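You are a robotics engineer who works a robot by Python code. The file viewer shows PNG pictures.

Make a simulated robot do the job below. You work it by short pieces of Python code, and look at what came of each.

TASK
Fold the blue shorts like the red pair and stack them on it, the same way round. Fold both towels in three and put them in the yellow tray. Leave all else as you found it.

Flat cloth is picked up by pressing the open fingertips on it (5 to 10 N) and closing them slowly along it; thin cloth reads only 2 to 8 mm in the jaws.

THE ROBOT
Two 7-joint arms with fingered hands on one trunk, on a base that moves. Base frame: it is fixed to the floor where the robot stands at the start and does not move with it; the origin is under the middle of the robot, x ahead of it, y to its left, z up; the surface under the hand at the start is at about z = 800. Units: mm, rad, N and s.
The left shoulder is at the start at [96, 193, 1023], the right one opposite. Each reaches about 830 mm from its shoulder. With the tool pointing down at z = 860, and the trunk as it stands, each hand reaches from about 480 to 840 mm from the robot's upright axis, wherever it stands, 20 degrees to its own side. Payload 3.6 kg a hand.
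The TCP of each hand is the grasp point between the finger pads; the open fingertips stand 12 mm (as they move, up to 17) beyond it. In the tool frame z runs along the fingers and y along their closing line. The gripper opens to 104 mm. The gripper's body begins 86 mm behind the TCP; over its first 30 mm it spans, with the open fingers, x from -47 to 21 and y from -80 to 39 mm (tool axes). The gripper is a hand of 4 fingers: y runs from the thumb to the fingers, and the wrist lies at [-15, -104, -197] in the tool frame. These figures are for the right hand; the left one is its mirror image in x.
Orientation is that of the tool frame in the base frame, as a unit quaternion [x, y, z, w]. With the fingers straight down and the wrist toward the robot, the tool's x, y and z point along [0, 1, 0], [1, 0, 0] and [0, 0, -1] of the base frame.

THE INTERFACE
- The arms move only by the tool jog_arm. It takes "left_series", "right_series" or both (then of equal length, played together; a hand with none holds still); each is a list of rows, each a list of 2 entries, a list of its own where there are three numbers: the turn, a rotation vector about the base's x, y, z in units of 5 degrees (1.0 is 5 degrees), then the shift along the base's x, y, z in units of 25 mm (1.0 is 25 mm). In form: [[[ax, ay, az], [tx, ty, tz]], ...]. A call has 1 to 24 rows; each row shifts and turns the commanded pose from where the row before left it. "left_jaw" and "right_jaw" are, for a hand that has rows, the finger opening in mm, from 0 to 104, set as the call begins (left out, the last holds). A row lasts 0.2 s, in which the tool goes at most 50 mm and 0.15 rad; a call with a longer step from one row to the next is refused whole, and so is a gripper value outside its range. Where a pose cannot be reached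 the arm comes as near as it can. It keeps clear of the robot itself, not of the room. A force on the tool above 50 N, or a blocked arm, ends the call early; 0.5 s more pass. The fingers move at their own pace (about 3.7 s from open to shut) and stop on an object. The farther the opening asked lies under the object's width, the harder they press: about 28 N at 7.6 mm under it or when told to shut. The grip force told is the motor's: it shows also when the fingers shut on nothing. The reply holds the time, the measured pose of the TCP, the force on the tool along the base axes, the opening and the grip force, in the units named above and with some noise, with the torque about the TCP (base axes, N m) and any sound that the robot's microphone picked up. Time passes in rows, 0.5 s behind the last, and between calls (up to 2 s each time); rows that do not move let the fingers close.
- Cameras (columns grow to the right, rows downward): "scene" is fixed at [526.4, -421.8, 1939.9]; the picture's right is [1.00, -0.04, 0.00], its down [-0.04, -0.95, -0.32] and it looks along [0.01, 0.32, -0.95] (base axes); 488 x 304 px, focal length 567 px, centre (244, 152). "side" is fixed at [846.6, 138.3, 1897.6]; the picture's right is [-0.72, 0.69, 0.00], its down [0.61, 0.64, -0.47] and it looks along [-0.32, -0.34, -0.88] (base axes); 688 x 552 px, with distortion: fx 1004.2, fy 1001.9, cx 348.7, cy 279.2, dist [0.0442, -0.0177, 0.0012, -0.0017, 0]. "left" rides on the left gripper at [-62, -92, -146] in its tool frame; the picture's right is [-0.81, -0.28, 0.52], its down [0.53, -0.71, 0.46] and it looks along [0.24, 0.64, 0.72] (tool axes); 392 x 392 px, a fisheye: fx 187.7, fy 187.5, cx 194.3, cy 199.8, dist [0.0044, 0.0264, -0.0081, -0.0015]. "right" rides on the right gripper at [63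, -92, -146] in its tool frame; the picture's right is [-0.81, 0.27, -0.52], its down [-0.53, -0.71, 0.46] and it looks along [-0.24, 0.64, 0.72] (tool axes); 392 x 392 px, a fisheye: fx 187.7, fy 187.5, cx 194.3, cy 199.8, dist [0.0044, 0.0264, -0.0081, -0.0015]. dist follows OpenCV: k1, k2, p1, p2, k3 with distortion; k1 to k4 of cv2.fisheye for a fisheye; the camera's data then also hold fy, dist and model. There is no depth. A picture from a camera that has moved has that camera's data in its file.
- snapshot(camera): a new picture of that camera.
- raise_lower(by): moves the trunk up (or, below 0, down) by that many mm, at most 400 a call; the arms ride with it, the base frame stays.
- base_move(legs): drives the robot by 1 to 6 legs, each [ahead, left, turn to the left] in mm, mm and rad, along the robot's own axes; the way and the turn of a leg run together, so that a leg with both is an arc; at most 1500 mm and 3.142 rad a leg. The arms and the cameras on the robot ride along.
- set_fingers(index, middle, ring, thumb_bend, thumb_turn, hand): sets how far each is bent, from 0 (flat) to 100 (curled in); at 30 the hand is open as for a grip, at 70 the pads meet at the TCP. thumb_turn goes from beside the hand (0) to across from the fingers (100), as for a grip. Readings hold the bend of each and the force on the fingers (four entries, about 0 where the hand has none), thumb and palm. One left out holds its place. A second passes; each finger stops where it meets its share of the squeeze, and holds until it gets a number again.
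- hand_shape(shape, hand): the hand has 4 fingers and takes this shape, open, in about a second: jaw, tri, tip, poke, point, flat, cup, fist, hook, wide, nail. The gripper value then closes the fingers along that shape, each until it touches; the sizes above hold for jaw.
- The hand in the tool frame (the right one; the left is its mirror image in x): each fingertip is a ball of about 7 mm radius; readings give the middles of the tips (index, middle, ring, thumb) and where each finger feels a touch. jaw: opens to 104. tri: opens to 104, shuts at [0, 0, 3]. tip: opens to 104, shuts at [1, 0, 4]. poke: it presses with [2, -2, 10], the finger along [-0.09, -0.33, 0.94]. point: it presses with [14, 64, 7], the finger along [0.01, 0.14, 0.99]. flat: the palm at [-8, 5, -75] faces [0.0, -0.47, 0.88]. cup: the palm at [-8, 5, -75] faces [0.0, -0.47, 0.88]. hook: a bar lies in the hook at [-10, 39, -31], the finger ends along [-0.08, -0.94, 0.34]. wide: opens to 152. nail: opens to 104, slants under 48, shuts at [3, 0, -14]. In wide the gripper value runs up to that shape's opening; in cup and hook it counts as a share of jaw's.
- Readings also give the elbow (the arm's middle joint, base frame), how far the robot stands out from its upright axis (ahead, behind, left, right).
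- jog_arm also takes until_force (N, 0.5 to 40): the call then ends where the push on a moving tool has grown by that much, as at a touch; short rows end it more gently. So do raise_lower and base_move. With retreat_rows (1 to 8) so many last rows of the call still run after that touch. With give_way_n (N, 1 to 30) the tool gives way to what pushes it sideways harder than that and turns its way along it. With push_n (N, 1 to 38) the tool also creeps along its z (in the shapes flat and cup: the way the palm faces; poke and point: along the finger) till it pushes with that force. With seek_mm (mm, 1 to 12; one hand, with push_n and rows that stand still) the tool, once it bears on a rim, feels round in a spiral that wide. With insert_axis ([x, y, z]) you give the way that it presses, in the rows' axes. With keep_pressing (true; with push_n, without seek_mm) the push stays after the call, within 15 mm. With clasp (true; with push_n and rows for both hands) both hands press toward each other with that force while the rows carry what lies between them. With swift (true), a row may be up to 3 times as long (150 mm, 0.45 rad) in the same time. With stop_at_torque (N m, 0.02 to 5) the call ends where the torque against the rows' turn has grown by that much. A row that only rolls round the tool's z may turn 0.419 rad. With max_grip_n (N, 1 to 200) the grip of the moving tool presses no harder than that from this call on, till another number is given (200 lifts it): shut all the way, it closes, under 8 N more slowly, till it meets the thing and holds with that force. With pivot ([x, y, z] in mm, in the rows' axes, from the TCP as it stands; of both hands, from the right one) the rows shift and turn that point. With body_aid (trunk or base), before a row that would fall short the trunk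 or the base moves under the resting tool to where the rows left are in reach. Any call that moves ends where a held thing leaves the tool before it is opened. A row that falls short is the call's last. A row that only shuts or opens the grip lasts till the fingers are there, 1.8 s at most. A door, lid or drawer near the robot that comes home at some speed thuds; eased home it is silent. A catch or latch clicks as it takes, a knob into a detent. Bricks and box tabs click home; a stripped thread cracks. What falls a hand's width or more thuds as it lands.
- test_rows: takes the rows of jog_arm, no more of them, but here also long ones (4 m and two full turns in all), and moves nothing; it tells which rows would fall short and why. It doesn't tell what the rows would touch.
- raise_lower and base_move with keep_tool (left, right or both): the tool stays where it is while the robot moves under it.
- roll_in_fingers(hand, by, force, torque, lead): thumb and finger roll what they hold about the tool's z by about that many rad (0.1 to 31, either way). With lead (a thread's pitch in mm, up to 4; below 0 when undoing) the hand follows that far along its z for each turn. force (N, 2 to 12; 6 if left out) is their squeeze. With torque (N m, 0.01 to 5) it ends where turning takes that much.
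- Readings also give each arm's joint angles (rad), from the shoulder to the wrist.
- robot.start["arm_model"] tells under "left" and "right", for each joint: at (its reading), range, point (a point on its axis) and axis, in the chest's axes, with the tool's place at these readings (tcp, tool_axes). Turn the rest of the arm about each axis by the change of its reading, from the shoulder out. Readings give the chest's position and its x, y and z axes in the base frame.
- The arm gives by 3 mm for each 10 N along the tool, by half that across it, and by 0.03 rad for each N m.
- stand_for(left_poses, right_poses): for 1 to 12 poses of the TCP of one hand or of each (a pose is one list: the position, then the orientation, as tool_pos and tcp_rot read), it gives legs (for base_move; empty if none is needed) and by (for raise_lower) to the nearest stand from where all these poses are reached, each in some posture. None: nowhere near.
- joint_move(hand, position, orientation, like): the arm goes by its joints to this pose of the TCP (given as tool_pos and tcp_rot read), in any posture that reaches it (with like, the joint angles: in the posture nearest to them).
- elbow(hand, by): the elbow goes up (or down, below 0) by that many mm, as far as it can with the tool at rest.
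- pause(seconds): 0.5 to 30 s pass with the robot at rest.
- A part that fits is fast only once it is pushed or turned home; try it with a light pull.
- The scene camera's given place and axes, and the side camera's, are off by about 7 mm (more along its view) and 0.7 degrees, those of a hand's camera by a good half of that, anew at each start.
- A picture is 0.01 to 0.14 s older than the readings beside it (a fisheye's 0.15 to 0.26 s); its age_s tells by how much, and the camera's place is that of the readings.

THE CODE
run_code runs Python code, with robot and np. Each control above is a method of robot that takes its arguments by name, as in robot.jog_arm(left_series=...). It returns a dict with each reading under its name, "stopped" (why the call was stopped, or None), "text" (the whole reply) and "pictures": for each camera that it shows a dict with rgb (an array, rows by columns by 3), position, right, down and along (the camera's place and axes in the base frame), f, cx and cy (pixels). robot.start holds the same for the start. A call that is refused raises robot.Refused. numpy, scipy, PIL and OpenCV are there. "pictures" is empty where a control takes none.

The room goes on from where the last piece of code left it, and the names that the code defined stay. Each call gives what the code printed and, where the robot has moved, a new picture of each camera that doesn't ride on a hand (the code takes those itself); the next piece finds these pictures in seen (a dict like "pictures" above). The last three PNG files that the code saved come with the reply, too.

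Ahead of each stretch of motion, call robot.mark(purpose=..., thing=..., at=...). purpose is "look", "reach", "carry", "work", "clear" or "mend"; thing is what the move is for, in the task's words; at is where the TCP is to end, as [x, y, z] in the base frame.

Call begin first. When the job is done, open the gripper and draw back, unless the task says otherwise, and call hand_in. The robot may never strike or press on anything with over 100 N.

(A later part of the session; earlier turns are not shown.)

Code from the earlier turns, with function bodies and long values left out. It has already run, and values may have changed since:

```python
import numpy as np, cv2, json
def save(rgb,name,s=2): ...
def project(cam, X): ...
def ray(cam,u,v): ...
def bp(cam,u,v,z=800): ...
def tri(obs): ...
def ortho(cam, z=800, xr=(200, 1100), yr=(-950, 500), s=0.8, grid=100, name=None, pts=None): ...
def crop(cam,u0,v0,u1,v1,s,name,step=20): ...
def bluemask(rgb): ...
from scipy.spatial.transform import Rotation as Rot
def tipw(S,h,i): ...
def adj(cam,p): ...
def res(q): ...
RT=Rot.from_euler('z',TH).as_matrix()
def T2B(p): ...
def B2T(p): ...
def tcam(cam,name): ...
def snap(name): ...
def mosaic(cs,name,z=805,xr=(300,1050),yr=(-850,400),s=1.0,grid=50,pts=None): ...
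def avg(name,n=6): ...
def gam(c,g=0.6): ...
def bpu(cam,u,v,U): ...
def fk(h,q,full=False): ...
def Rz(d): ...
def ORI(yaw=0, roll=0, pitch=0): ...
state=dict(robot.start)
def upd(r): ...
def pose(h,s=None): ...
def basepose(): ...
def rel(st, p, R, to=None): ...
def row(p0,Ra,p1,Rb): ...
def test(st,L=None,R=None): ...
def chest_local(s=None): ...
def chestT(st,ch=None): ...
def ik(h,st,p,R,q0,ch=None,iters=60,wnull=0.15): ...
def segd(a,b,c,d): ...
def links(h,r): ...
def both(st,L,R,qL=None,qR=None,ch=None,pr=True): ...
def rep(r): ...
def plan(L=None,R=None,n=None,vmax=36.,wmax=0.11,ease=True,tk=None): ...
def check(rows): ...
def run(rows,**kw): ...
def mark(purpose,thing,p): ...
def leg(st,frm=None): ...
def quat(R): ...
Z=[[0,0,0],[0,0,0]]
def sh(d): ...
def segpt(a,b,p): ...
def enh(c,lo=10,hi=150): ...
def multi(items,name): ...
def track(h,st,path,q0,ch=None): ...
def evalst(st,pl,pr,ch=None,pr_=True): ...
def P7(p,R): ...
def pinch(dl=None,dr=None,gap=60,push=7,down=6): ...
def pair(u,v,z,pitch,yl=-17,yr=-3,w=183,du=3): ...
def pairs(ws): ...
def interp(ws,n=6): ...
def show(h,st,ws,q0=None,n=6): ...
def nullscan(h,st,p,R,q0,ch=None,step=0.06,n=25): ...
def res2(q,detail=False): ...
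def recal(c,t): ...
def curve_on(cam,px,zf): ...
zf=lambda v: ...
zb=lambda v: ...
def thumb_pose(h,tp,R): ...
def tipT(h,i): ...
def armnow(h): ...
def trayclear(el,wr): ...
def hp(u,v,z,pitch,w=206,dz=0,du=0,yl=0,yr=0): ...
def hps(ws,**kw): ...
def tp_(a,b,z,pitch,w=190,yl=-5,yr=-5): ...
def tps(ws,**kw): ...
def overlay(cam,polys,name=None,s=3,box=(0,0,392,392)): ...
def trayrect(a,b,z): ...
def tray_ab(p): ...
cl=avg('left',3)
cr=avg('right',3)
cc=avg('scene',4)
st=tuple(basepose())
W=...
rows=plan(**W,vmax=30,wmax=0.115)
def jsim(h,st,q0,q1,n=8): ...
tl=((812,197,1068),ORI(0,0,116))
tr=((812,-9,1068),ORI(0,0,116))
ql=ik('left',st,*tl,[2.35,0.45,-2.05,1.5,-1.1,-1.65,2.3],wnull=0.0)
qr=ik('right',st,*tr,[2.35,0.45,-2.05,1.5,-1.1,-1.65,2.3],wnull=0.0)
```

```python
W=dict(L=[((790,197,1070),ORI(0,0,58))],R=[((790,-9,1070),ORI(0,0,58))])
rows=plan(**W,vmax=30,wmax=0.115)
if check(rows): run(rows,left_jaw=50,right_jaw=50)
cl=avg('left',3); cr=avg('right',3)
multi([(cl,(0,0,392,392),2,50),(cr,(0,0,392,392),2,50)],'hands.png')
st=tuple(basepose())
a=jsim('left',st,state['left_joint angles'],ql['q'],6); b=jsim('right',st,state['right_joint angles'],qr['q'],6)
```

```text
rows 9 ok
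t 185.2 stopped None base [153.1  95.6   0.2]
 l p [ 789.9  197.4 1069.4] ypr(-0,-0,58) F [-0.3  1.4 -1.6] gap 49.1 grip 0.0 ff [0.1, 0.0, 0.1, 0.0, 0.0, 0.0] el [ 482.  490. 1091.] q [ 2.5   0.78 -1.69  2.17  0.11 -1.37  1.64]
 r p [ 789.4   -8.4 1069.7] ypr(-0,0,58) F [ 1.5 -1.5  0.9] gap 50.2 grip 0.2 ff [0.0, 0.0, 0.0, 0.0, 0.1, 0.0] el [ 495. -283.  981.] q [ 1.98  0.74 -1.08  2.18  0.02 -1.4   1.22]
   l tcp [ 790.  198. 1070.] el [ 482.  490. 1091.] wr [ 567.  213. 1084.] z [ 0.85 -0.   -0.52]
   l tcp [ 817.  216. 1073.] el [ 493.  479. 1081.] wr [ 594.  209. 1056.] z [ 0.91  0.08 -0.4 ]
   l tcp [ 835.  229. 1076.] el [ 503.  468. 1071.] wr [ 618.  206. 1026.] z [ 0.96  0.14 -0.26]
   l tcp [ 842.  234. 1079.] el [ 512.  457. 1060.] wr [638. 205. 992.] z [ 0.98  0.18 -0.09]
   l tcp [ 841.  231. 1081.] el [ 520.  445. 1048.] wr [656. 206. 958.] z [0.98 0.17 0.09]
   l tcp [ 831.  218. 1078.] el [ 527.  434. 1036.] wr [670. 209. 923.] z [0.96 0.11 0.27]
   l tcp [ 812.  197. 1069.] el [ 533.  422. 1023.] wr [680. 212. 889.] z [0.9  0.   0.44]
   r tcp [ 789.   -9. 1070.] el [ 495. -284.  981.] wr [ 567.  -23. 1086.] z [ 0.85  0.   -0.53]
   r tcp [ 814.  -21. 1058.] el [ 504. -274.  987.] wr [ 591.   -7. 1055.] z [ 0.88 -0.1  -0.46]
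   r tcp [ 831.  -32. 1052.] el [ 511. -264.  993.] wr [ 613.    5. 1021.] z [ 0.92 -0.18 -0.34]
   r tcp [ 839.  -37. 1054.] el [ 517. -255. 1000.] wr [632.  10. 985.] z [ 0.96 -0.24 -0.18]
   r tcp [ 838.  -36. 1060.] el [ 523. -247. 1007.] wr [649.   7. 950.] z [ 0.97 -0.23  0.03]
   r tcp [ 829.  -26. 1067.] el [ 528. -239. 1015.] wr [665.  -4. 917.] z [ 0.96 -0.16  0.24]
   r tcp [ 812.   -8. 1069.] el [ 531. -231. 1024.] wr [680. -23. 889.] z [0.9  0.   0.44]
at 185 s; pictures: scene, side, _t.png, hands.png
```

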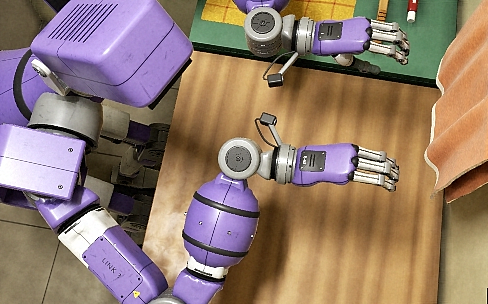

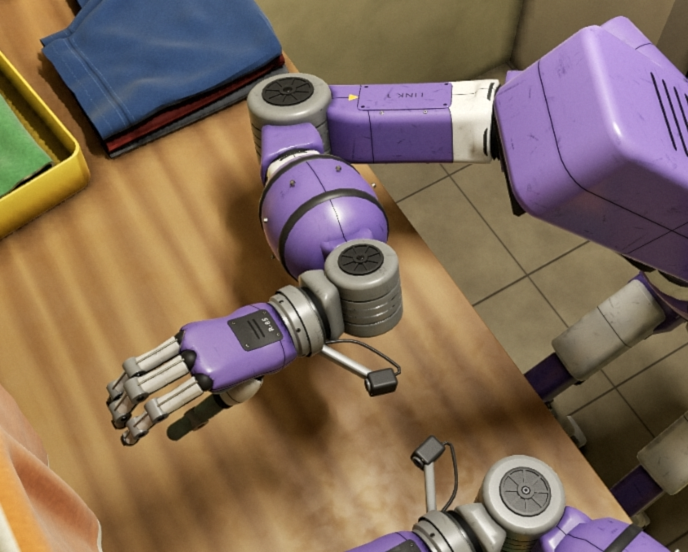

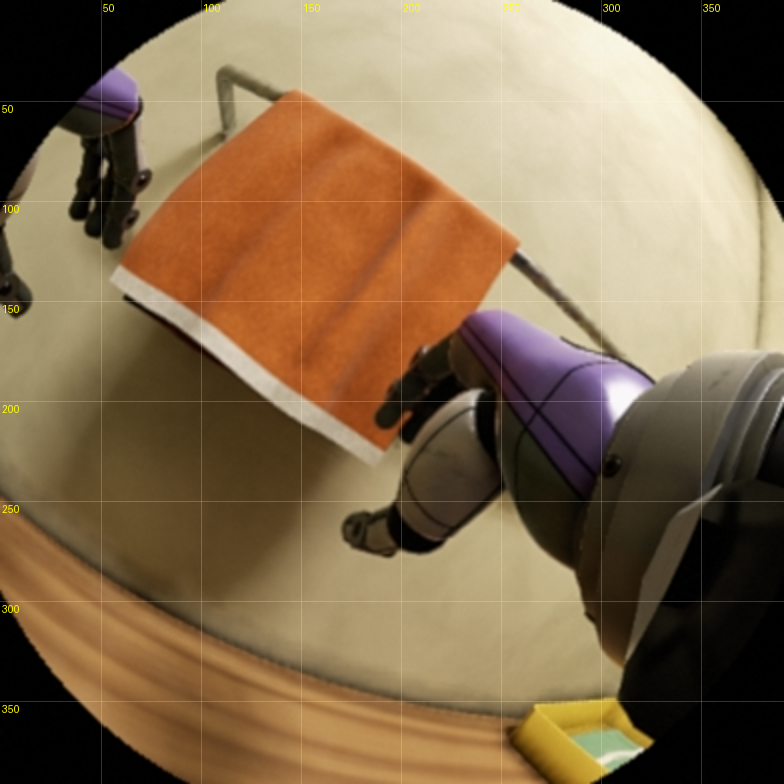

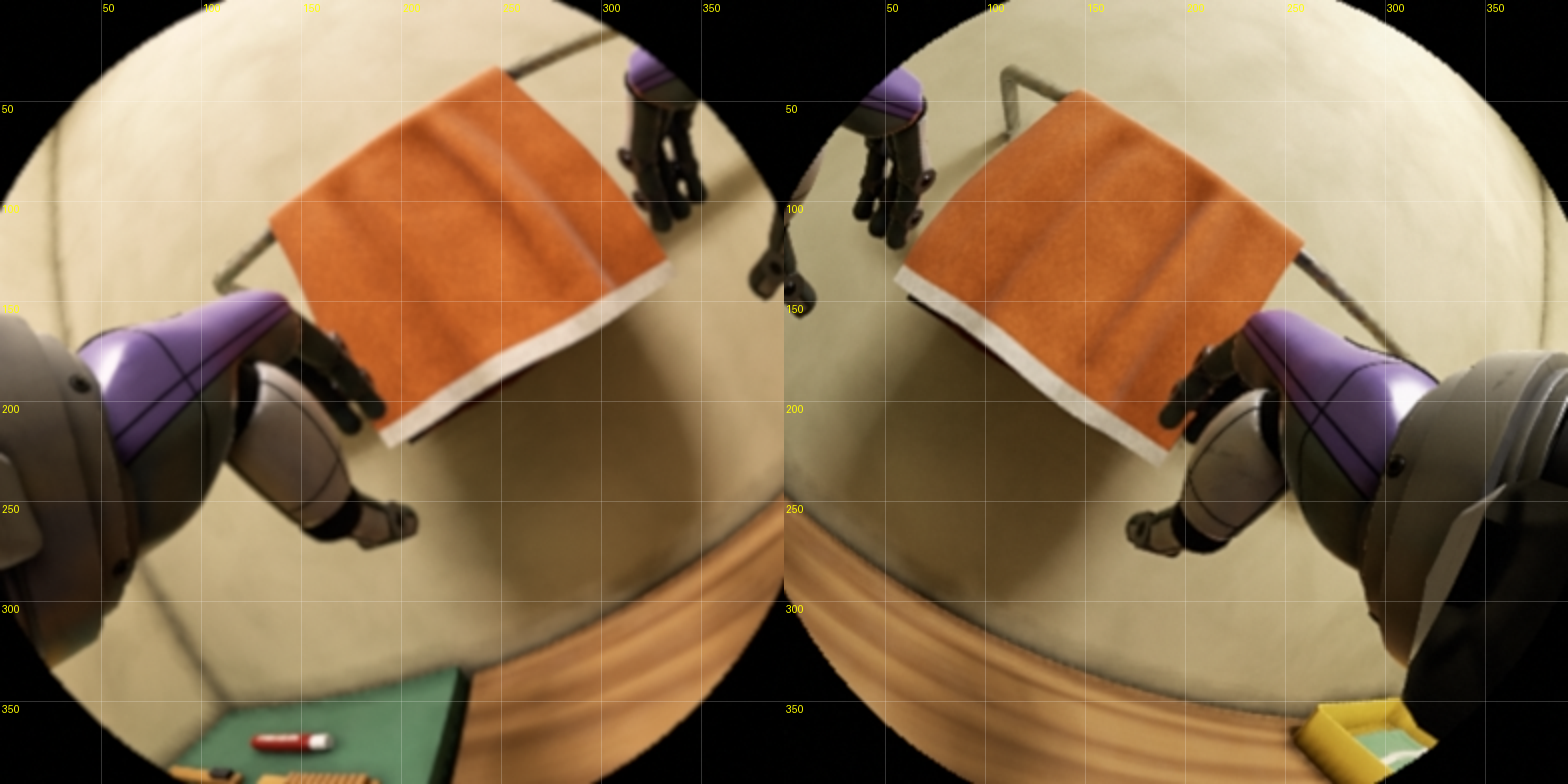

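```python
cl0,cr0=cl,cr
def quatB(R): return [float(x) for x in Rot.from_matrix(RT@R).as_quat()]
print(np.allclose(quatB(pose('left')[1]),state['left_tcp_rot'],atol=2e-3) or np.allclose(-np.array(quatB(pose('left')[1])),state['left_tcp_rot'],atol=2e-3), T2B(pose('left')[0]), state['left_tool_pos'])
tl=((802,197,1072),ORI(0,0,116)); tr=((802,-9,1072),ORI(0,0,116))
ql=ik('left',st,*tl,[2.2,0.55,-1.95,1.65,-1.15,-1.75,2.2],wnull=0.0); qr=ik('right',st,*tr,[2.2,0.55,-1.95,1.65,-1.15,-1.75,2.2],wnull=0.0)
for r in (ql,qr): print(r['q'].round(2),r['err'].round(1),r['el'].round())
for h,t,q in (('right',tr,qr),('left',tl,ql)):
    mark('reach','orange towel',t[0])
    r=rep(robot.joint_move(hand=h,position=[float(x) for x in T2B(t[0])],orientation=quatB(t[1]),like=[float(x) for x in q['q']]))
    if r['stopped']: break
cl=avg('left',5); cr=avg('right',5)
multi([(cl,(0,0,392,392),2,50),(cr,(0,0,392,392),2,50)],'hands.png')
```

```text
True [ 813.9   23.2 1069.4] [813.9, 23.2, 1069.4]
[ 2.2   0.56 -1.99  1.65 -1.19 -1.75  2.16] 0.0 [ 527.  433. 1011.]
[ 2.2   0.58 -1.99  1.67 -1.2  -1.75  2.17] 0.0 [ 525. -244. 1011.]
Traceback (most recent call last):
  File "code102", line 9, in <module>
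    r=rep(robot.joint_move(hand=h,position=[float(x) for x in T2B(t[0])],orientation=quatB(t[1]),like=[float(x) for x in q['q']]))
          ~~~~~~~~~~~~~~~~^^^^^^^^^^^^^^^^^^^^^^^^^^^^^^^^^^^^^^^^^^^^^^^^^^^^^^^^^^^^^^^^^^^^^^^^^^^^^^^^^^^^^^^^^^^^^^^^^^^^^^^
Refused: it found no way there; nothing moved
at 185 s; pictures: scene, side
```

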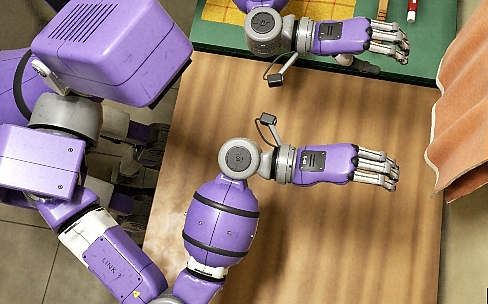

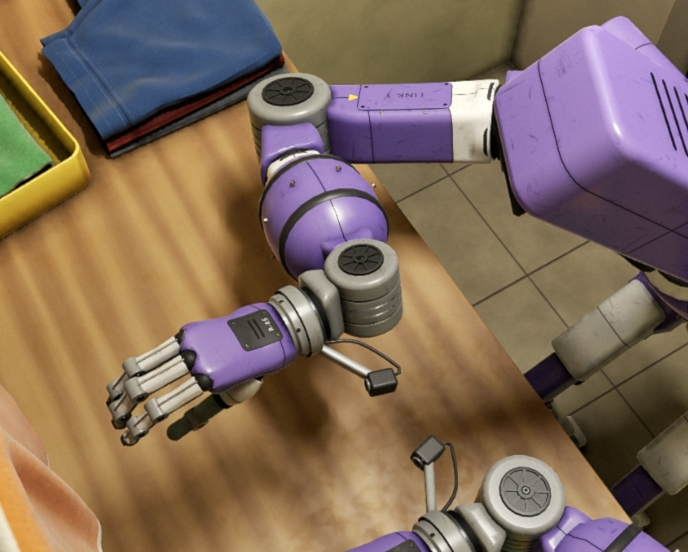

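```python
def elbow_q(h,zt):
    q=np.array(state[h+'_joint angles']); p,R=pose(h)
    for i in range(200):
        r=ik(h,st,p,R,q,iters=10,wnull=0); q=r['q']
        if r['el'][2]>=zt: break
        x,rr,pts,axs=fk(h,q,True); J=np.vstack([np.cross(axs,x-pts).T/300,axs.T]); nv=np.linalg.svd(J)[2][-1]
        r2=ik(h,st,p,R,q+0.03*nv,iters=10,wnull=0)
        q=q+0.03*nv*(1 if r2['el'][2]>r['el'][2] else -1)
    return q
for h,t,zs in (('left',tl,(1091,1130,1170)),('right',tr,(981,1060,1100,1140))):
    for zt in zs:
        q=elbow_q(h,zt); print(h,zt,q.round(2)); show(h,st,[pose(h),(t[0]+[15,0,0],t[1])],q0=q,n=12)
```

```text
left 1091 [ 2.51  0.77 -1.71  2.17  0.11 -1.37  1.65]
Traceback (most recent call last):
  File "code103", line 12, in <module>
    q=elbow_q(h,zt); print(h,zt,q.round(2)); show(h,st,[pose(h),(t[0]+[15,0,0],t[1])],q0=q,n=12)
                                                                 ~~~~^~~~~~~~~
TypeError: can only concatenate tuple (not "list") to tuple
at 185 s; pictures: none, as the robot has not moved
```

```python
for h,t,zs in (('left',tl,(1091,1130,1170)),('right',tr,(981,1060,1100,1140))):
    for zt in zs:
        q=elbow_q(h,zt); print(h,zt,q.round(2)); show(h,st,[pose(h),(np.array(t[0])+[15,0,0],t[1])],q0=q,n=12)
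```

```text
left 1091 [ 2.51  0.77 -1.71  2.17  0.11 -1.37  1.65]
  l [ 817.  197. 1072.] err 0 [ 1.64  0.53 -1.17  1.58 -1.66 -1.22  2.13] m 0.79 j6 el [492. 427. 883.] wr [686. 212. 892.]
   worst err 0, min|q6| 1.14
left 1130 [ 2.68  0.74 -1.9   2.17  0.15 -1.35  1.79]
  l [ 817.  197. 1072.] err 0 [ 1.64  0.53 -1.18  1.58 -1.65 -1.23  2.13] m 0.78 j6 el [492. 427. 883.] wr [686. 212. 892.]
   worst err 0, min|q6| 1.15
left 1170 [ 2.86  0.68 -2.11  2.17  0.18 -1.33  1.95]
  l [ 817.  197. 1072.] err 0 [ 1.65  0.54 -1.18  1.58 -1.65 -1.23  2.13] m 0.78 j6 el [493. 427. 884.] wr [686. 212. 892.]
   worst err 0, min|q6| 1.16
right 981 [ 1.98  0.73 -1.08  2.18  0.02 -1.39  1.22]
  r [ 817.   -9. 1072.] err 0 [ 1.58  0.54 -1.08  1.59 -1.71 -1.16  2.15] m 0.84 j6 el [ 485. -231.  870.] wr [686. -24. 892.]
   worst err 0, min|q6| 1.03
right 1060 [ 2.35  0.81 -1.52  2.18  0.09 -1.38  1.52]
  r [ 817.   -9. 1072.] err 0 [ 1.63  0.56 -1.16  1.59 -1.66 -1.21  2.14] m 0.79 j6 el [ 489. -237.  882.] wr [686. -24. 892.]
   worst err 0, min|q6| 1.13
right 1100 [ 2.56  0.8  -1.76  2.18  0.13 -1.36  1.68]
  r [ 817.   -9. 1072.] err 0 [ 1.64  0.56 -1.17  1.59 -1.65 -1.22  2.14] m 0.78 j6 el [ 490. -237.  884.] wr [686. -24. 892.]
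   worst err 0, min|q6| 1.15
right 1140 [ 2.75  0.76 -1.98  2.18  0.17 -1.34  1.83]
  r [ 817.   -9. 1072.] err 0 [ 1.64  0.56 -1.17  1.59 -1.65 -1.23  2.14] m 0.78 j6 el [ 490. -238.  884.] wr [686. -24. 892.]
   worst err 0, min|q6| 1.15
at 185 s; pictures: none, as the robot has not moved
```

```python
mark('reach','orange towel',(820,-9,1072))
rep(robot.elbow(hand='right',by=110))
W=dict(L=[((805,197,1075),ORI(0,0,92))],R=[((805,-9,1075),ORI(0,0,92))])
rows=plan(**W,vmax=30,wmax=0.115)
if check(rows): run(rows)
zl,zr=B2T(state['left_elbow'])[2],B2T(state['right_elbow'])[2]
if min(zl,zr)>975:
    W=dict(L=[((825,197,1072),ORI(0,0,116))],R=[((825,-9,1072),ORI(0,0,116))])
    rows=plan(**W,vmax=30,wmax=0.115)
    if check(rows): run(rows)
cl=avg('left',5); cr=avg('right',5)
multi([(cl,(0,0,392,392),2,50),(cr,(0,0,392,392),2,50)],'hands.png')
```

```text
t 186.6 stopped None base [153.1  95.6   0.2]
 l p [ 790.1  197.5 1070.2] ypr(-0,-0,58) F [-0.7  1.3 -1.6] gap 49.1 grip 0.1 ff [0.0, 0.0, 0.0, 0.0, 0.0, 0.0] el [ 481.  489. 1096.] q [ 2.53  0.77 -1.72  2.16  0.12 -1.37  1.66]
 r p [ 789.6   -8.2 1070.2] ypr(-0,0,58) F [ 1.4 -1.6  0.9] gap 50.2 grip 0.0 ff [0.1, 0.0, 0.1, 0.1, 0.1, 0.1] el [ 478. -298. 1090.] q [ 2.51  0.81 -1.69  2.18  0.13 -1.36  1.63]
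rows 7 ok
t 188.4 stopped None base [153.1  95.6   0.2]
 l p [ 804.6  197.7 1074.7] ypr(-0,0,92) F [-1.   2.  -1.7] gap 49.1 grip 0.0 ff [0.0, 0.1, 0.0, 0.1, 0.0, 0.0] el [ 504.  472. 1036.] q [ 2.29  0.7  -1.87  1.99 -0.77 -1.51  1.94]
 r p [ 804.8   -9.3 1074.8] ypr(-0,-0,92) F [ 0.7 -1.9  1.7] gap 50.2 grip 0.1 ff [0.1, 0.0, 0.0, 0.1, 0.0, 0.0] el [ 499. -283. 1029.] q [ 2.26  0.74 -1.83  2.   -0.79 -1.48  1.92]
rows 5 ok
t 189.8 stopped None base [153.   95.6   0.2]
 l p [ 824.8  196.3 1072.3] ypr(-0,-0,116) F [-0.8  2.7 -1.9] gap 49.1 grip 0.1 ff [0.1, 0.1, 0.1, 0.0, 0.1, 0.0] el [ 531.  425. 1000.] q [ 2.16  0.53 -1.93  1.54 -1.2  -1.68  2.22]
 r p [ 825.1   -9.2 1072.2] ypr(0,0,116) F [-0.6 -1.5  1.9] gap 50.2 grip 0.1 ff [0.0, 0.0, 0.1, 0.0, 0.0, 0.0] el [ 527. -237.  993.] q [ 2.13  0.56 -1.88  1.55 -1.24 -1.66  2.22]
at 190 s; pictures: scene, side, _t.png, hands.png
```

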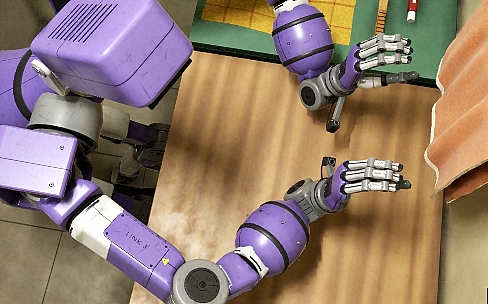

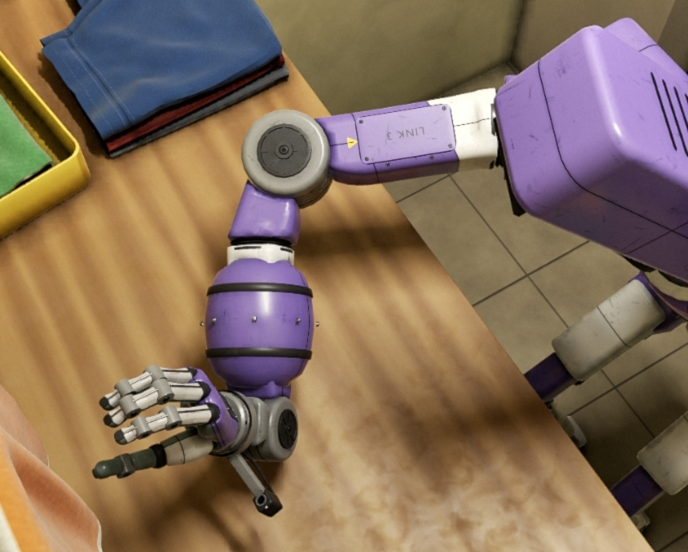

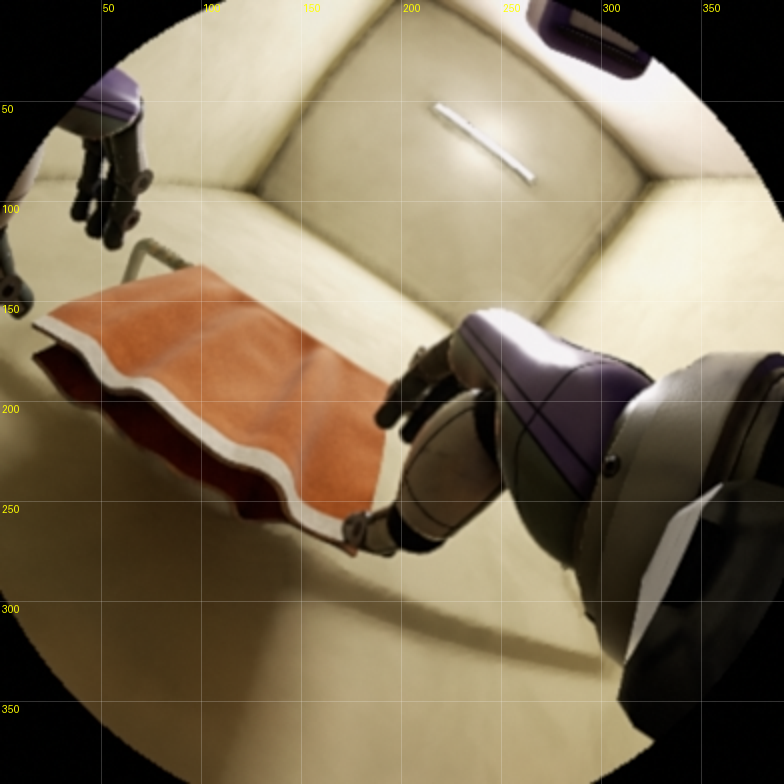

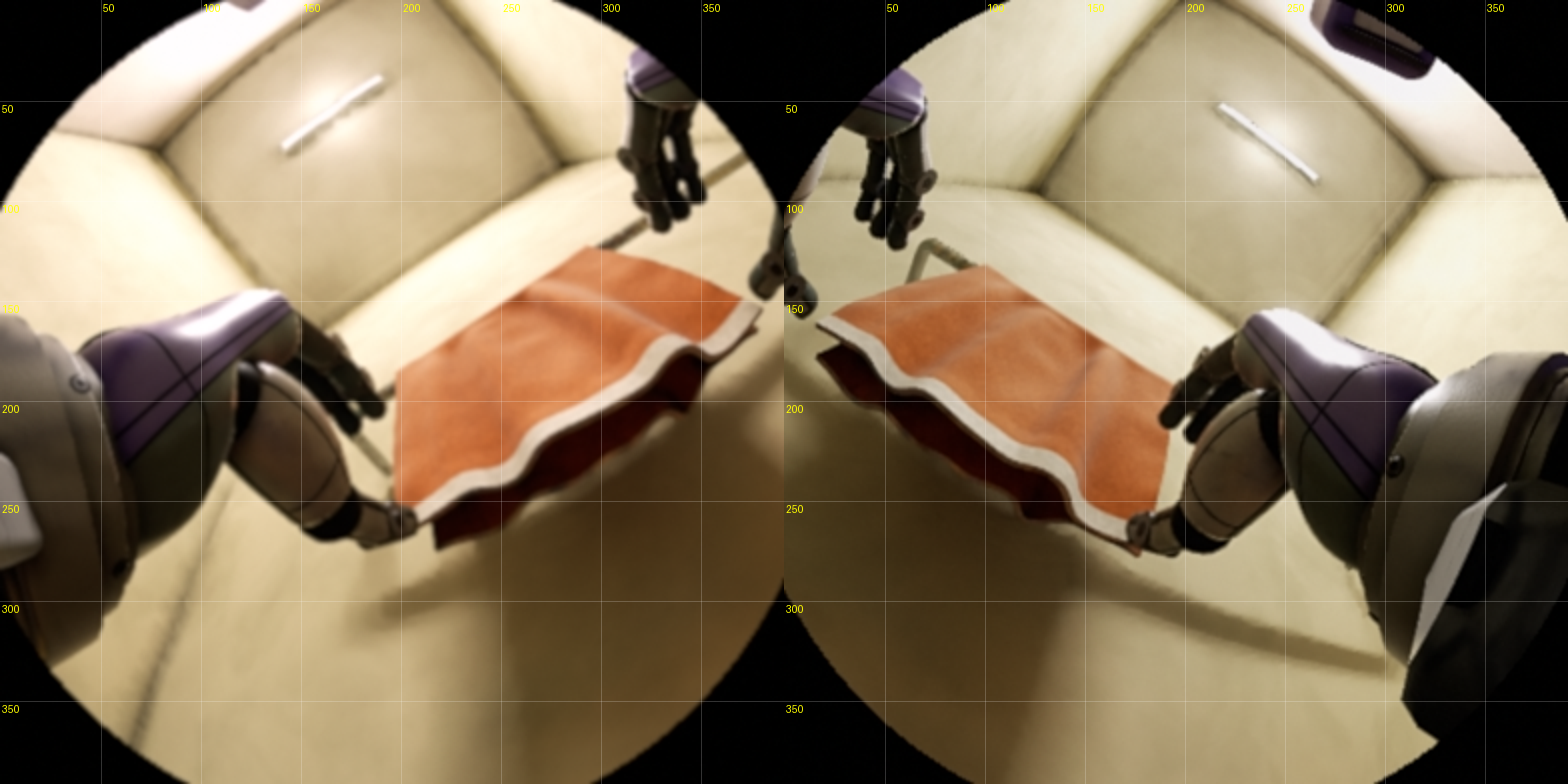

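```python
multi([(enh(cl,0,200),(195,215,295,285),8,10),(enh(cr,0,200),(5,140,105,230),7,10)],'a.png')
multi([(enh(cl,0,200),(295,140,392,230),7,10),(enh(cr,0,200),(95,205,190,285),8,10)],'b.png')
```

```text
at 190 s; pictures: a.png, _t.png, b.png
```

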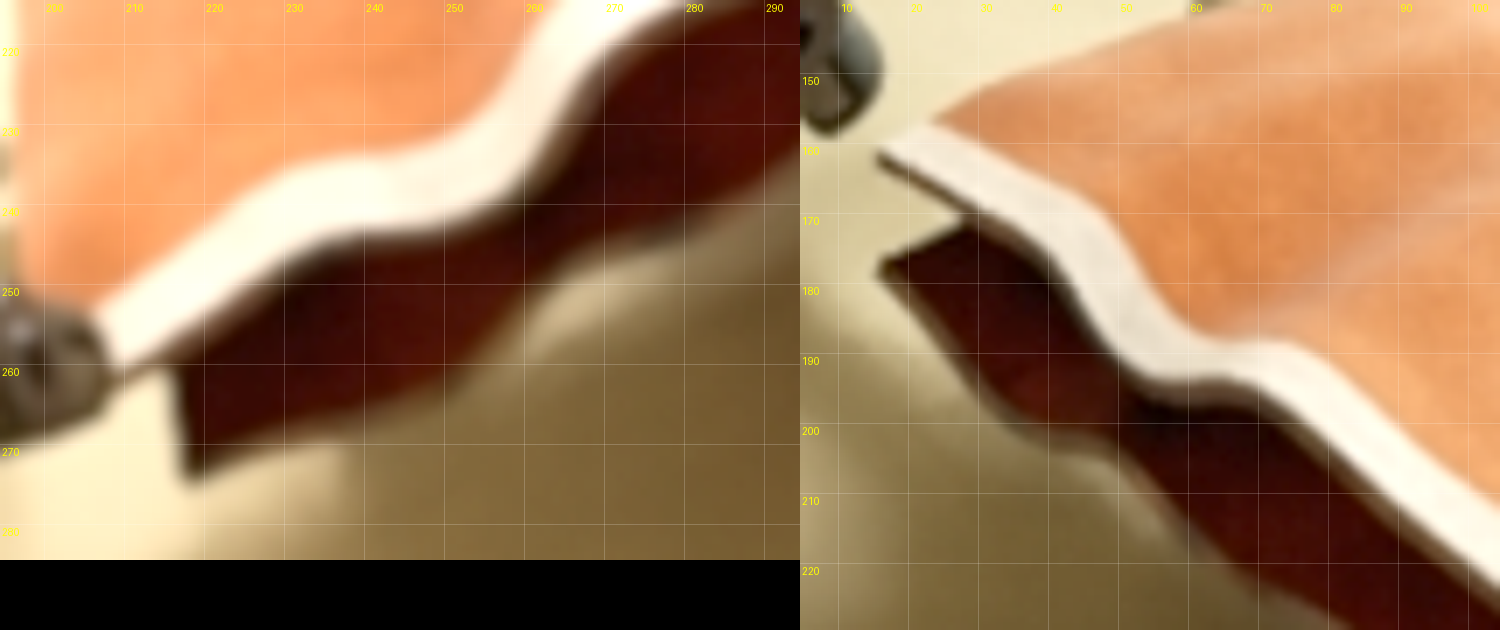

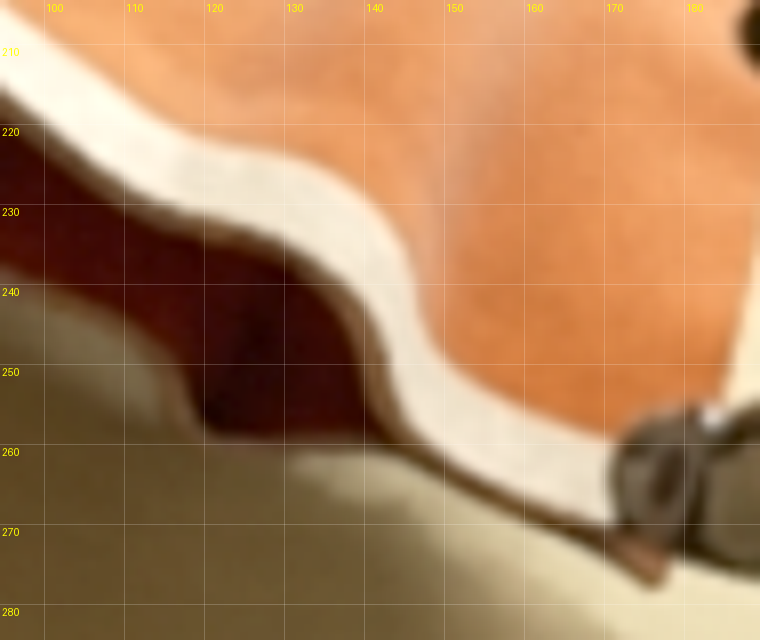

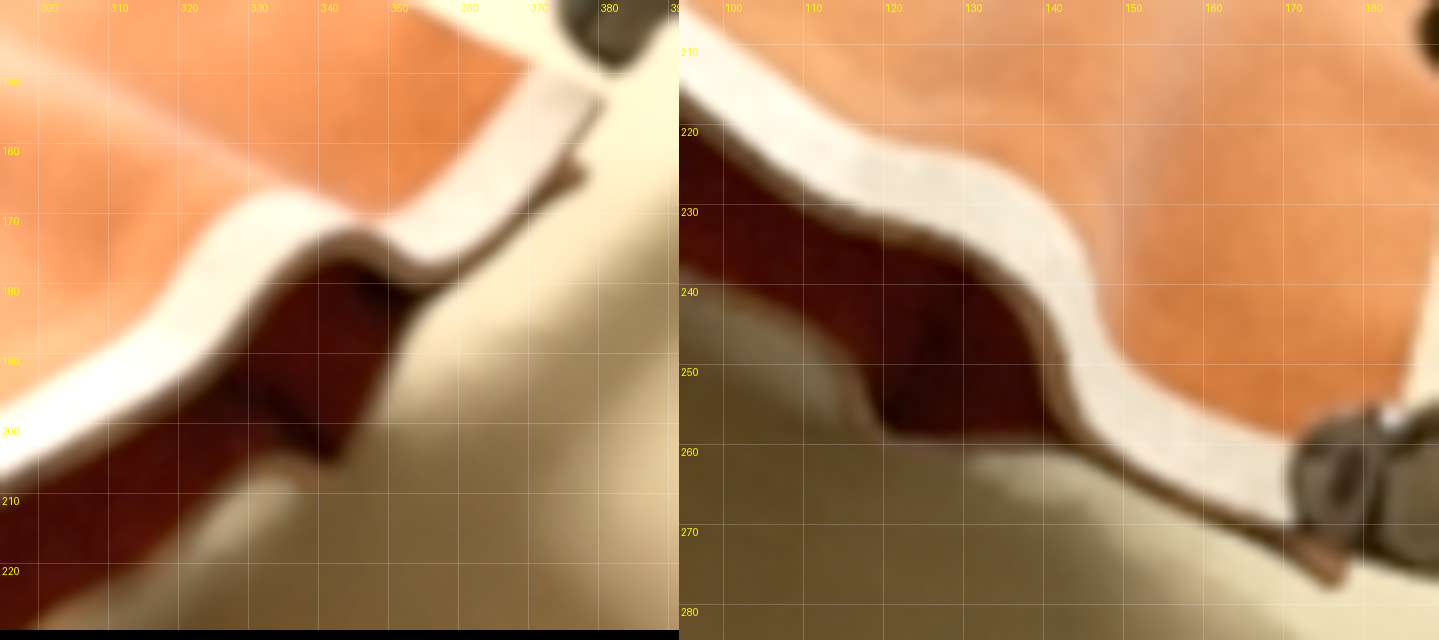

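```python
print('front BR',tri([(cl,380.5,154),(cl0,333,139),(cr0,187,232)]))
print('front BL',tri([(cr,15,162),(cl0,195,224),(cr0,54,139)]))
print('back BR',tri([(cl,378,165),(cr,176.5,278)]),'back BL',tri([(cl,218,275),(cr,15,178),(cl0,205,220),(cr0,61,148)]))
print('back notch',tri([(cl,342,206),(cr,120,260)]))
zf=lambda v: 1065+(v+33)/254*10
fl=[(209,262),(220,255),(230,247),(240,244),(250,244),(260,239),(268,224),(295,208),(320,196),(330,184),(343,173),(350,176),(357,178),(368,170),(380,154)]
fr=[(15,162),(28,170),(40,177),(48,188),(57,196),(66,196),(75,201),(100,221),(112,231),(125,234),(135,239),(141,249),(146,260),(155,265),(170,271)]
print('front L',curve_on(cl,fl,zf)[:,:2].tolist()); print('front R',curve_on(cr,fr,zf)[:,:2].tolist())
zb=lambda v: 1079
bl=[(218,274),(230,270),(240,268),(250,264),(260,253),(270,246),(342,205),(348,196),(354,184),(364,175),(378,165)]
br=[(15,178),(25,190),(36,201),(48,204),(120,259),(130,260),(142,260),(150,264),(165,271),(176,277)]
print('back L',curve_on(cl,bl,zb)[:,:2].tolist()); print('back R',curve_on(cr,br,zb)[:,:2].tolist())
```

```text
front BR (array([ 881.2,  -28.4, 1068.8]), array([3.9, 5.8, 2. ]))
front BL (array([ 880.1,  218.2, 1077.4]), array([1.4, 1. , 0.5]))
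back BR (array([ 901.3,  -36.1, 1079.2]), array([0.7, 0.7])) back BL (array([ 899.5,  209.4, 1073.5]), array([1.7, 1.2, 1.9, 1.1]))
back notch (array([ 916.9,   37.7, 1077.5]), array([0., 0.]))
front L [[876.0, 207.0], [874.0, 191.0], [870.0, 177.0], [873.0, 166.0], [880.0, 157.0], [881.0, 145.0], [868.0, 130.0], [868.0, 98.0], [873.0, 68.0], [867.0, 52.0], [865.0, 33.0], [875.0, 25.0], [883.0, 15.0], [884.0, -3.0], [876.0, -28.0]]
front R [[877.0, 214.0], [873.0, 188.0], [869.0, 166.0], [875.0, 152.0], [876.0, 137.0], [868.0, 125.0], [866.0, 113.0], [869.0, 79.0], [871.0, 62.0], [865.0, 49.0], [863.0, 37.0], [871.0, 26.0], [883.0, 14.0], [883.0, 3.0], [880.0, -15.0]]
back L [[906.0, 213.0], [909.0, 197.0], [914.0, 186.0], [917.0, 173.0], [908.0, 155.0], [906.0, 140.0], [917.0, 36.0], [911.0, 25.0], [900.0, 12.0], [899.0, -7.0], [902.0, -36.0]]
back R [[904.0, 214.0], [909.0, 192.0], [913.0, 171.0], [904.0, 151.0], [917.0, 38.0], [909.0, 27.0], [899.0, 15.0], [898.0, 4.0], [897.0, -17.0], [899.0, -34.0]]
at 190 s; pictures: none, as the robot has not moved
```

```python
RL=ORI(0,0,116); RR=ORI(0,0,116)
print(tipT('left',3).round(),tipT('right',3).round())
Lw=[(880,193,1048),(894,193,1056),(894,193,1070),(892,193,1080),(886,193,1085)]
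Rw=[(884,-9,1044),(898,-9,1052),(896,-9,1062),(880,-9,1065),(872,-9,1076)]
mark('reach','orange towel',thumb_pose('right',Rw[-1],RR)[0])
rows=plan(L=[thumb_pose('left',p,RL) for p in Lw],R=[thumb_pose('right',p,RR) for p in Rw],n=15,tk=[0,0.27,0.42,0.58,0.8,1],ease=False)
if check(rows): run(rows)
cl=avg('left',4); cr=avg('right',4)
multi([(enh(cl,0,200),(145,180,255,290),6.5,10),(enh(cr,0,200),(125,180,235,290),6.5,10)],'a.png')
multi([(enh(cl,0,200),(292,70,392,180),7,10),(enh(cr,0,200),(0,80,100,190),7,10)],'b.png')
print(tipT('left',3),tipT('right',3))
```

```text
[ 841.  196. 1044.] [ 842.   -9. 1044.]
rows 15 ok
t 193.3 stopped None base [153.1  95.6   0.2]
 l p [ 870.   193.  1112.4] ypr(0,-0,116) F [-0.6  2.6 -2. ] gap 49.1 grip 0.0 ff [0.1, 0.0, 0.1, 0.1, 0.0, 0.0] el [ 541.  402. 1015.] q [ 2.21  0.45 -1.88  1.34 -1.15 -1.56  2.32]
 r p [ 854.8   -8.6 1104.5] ypr(-0,0,116) F [-0.3 -1.4  1.9] gap 50.2 grip 0.1 ff [0.0, 0.1, 0.1, 0.0, 0.1, 0.1] el [ 534. -225. 1009.] q [ 2.18  0.52 -1.86  1.44 -1.18 -1.58  2.27]
[ 886.81588269  193.10802203 1084.5467897 ] [ 871.94187352   -8.9509348  1076.35382442]
at 193 s; pictures: scene, side, a.png, _t.png, b.png
```

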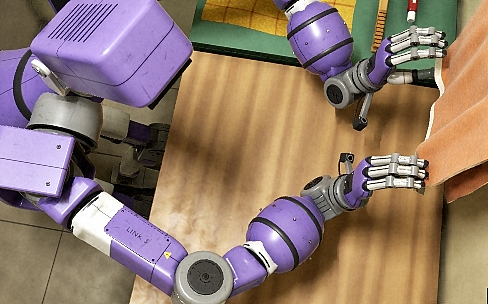

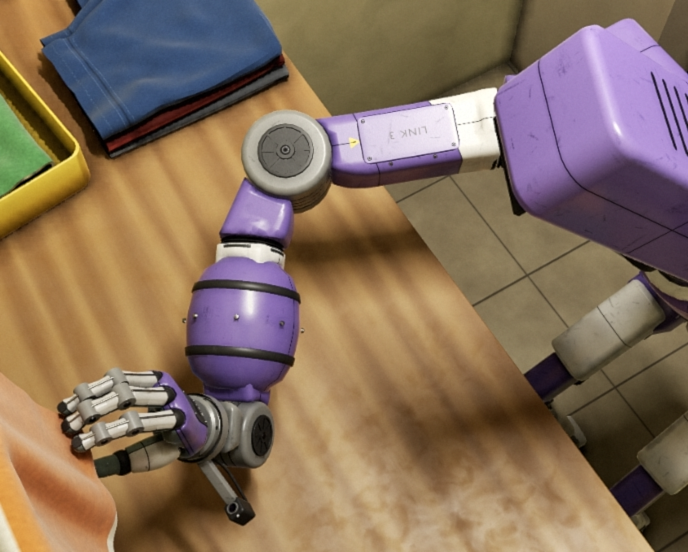

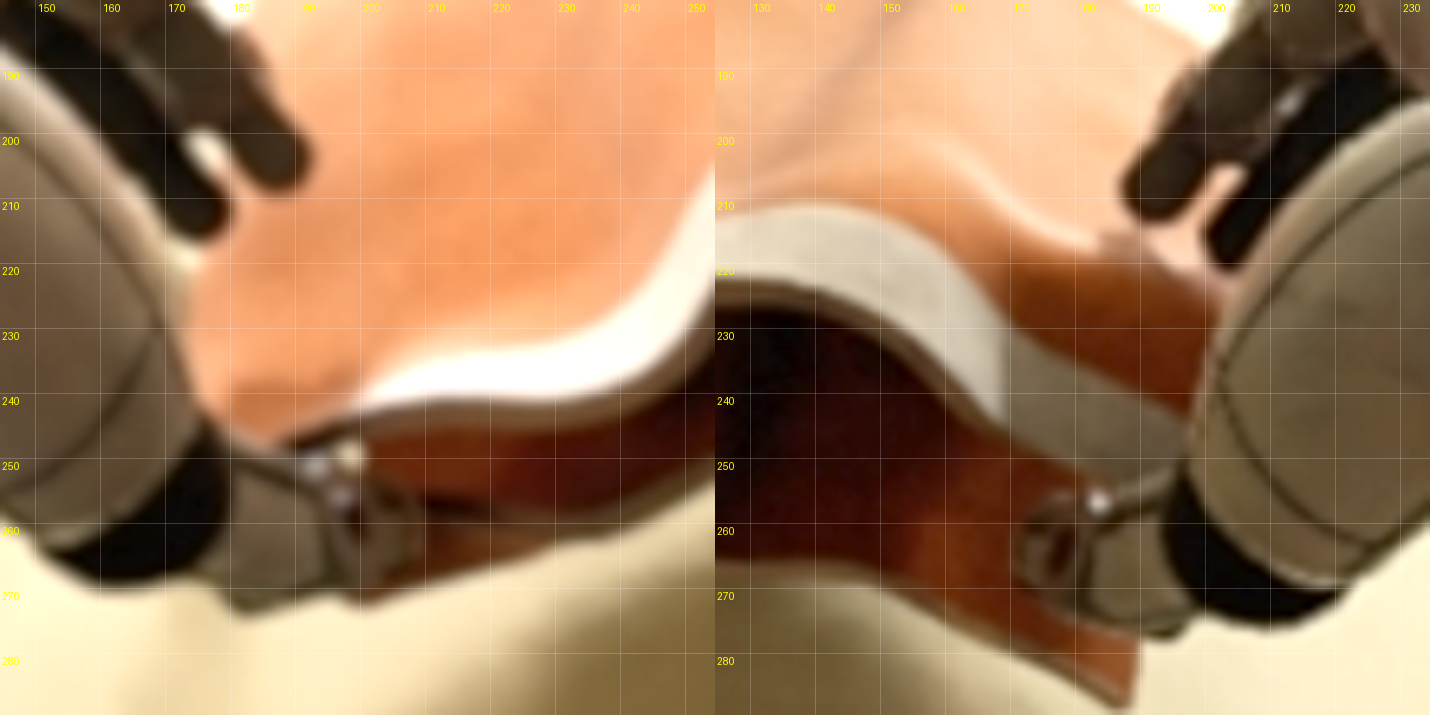

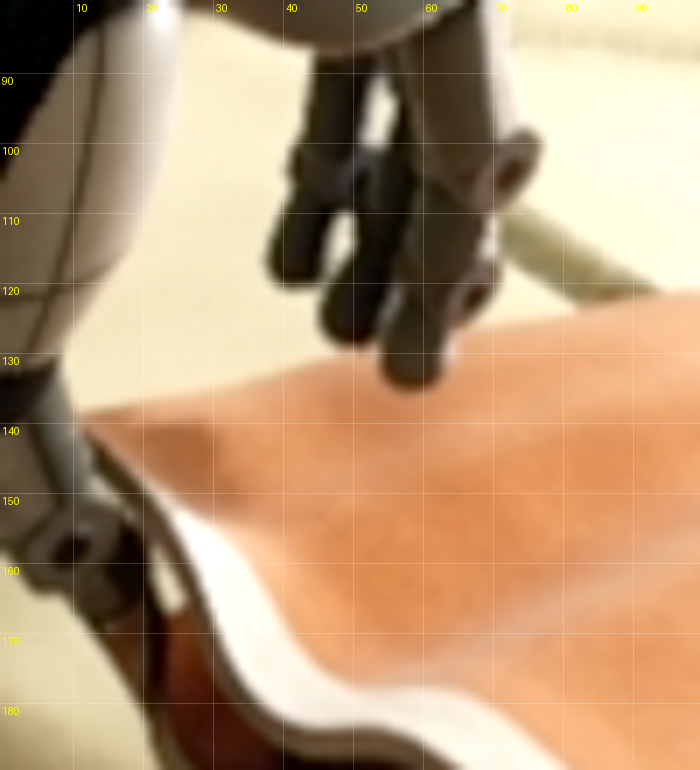

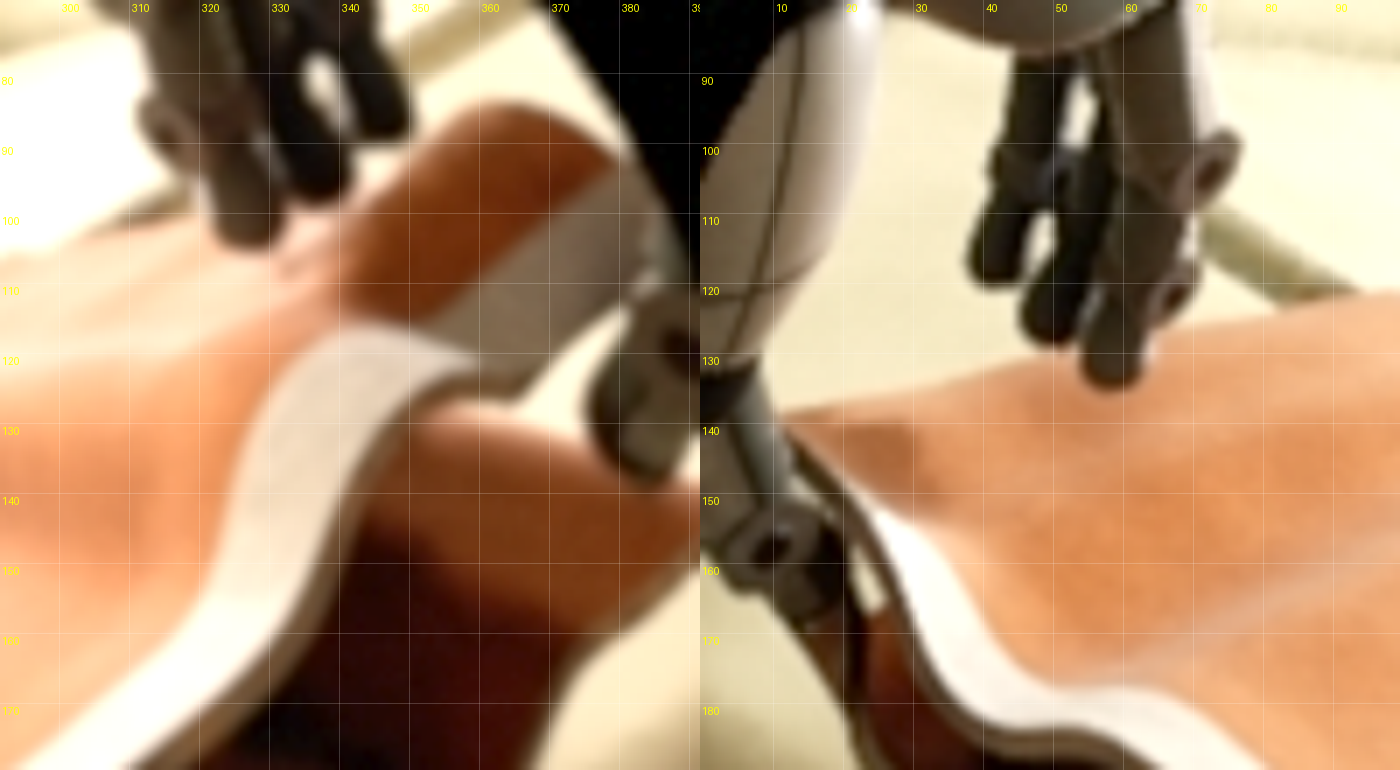

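```python
RR=pose('right')[1]; pr=pose('right')[0]
pr_end=np.array([868,-9,1075.])-RR@np.array([0,-8,3.])
d=(pr_end-pr); rs=[sh(d/9+np.array([0,0,-2]))]*3+[sh(d/9)]*3+[sh(d/9+np.array([0,0,2]))]*3+[Z]*2
ls=[sh((-3.5,0,-0.4))]*5+[Z]*6
run(dict(right_series=rs,left_series=ls),right_jaw=0)
cl=avg('left',4); cr=avg('right',4)
multi([(enh(cl,0,200),(145,180,255,290),6.5,10),(enh(cr,0,200),(125,180,235,290),6.5,10)],'a.png')
multi([(enh(cl,0,200),(292,70,392,180),7,10),(enh(cr,0,200),(0,80,100,190),7,10)],'b.png')
print(tipT('left',3),tipT('right',3))
```

```text
t 196.6 stopped None base [153.1  95.6   0.2]
 l p [ 852.5  193.2 1110.8] ypr(0,0,116) F [-0.6  2.4 -2.1] gap 49.1 grip 0.1 ff [0.0, 0.1, 0.1, 0.0, 0.1, 0.0] el [ 537.  413. 1015.] q [ 2.2   0.49 -1.88  1.44 -1.16 -1.59  2.25]
 r p [ 862.2   -8.6 1080.5] ypr(-0,0,116) F [-0.3 -1.5  2.1] gap 0.0 grip 25.6 ff [0.1, 0.0, 0.0, 0.1, 0.0, 0.0] el [ 537. -216.  995.] q [ 2.13  0.49 -1.86  1.37 -1.21 -1.59  2.31]
[ 869.29267811  193.41138077 1082.95699131] [ 871.92766977   -8.34938935 1071.79215458]
at 197 s; pictures: scene, side, a.png, _t.png, b.png
```

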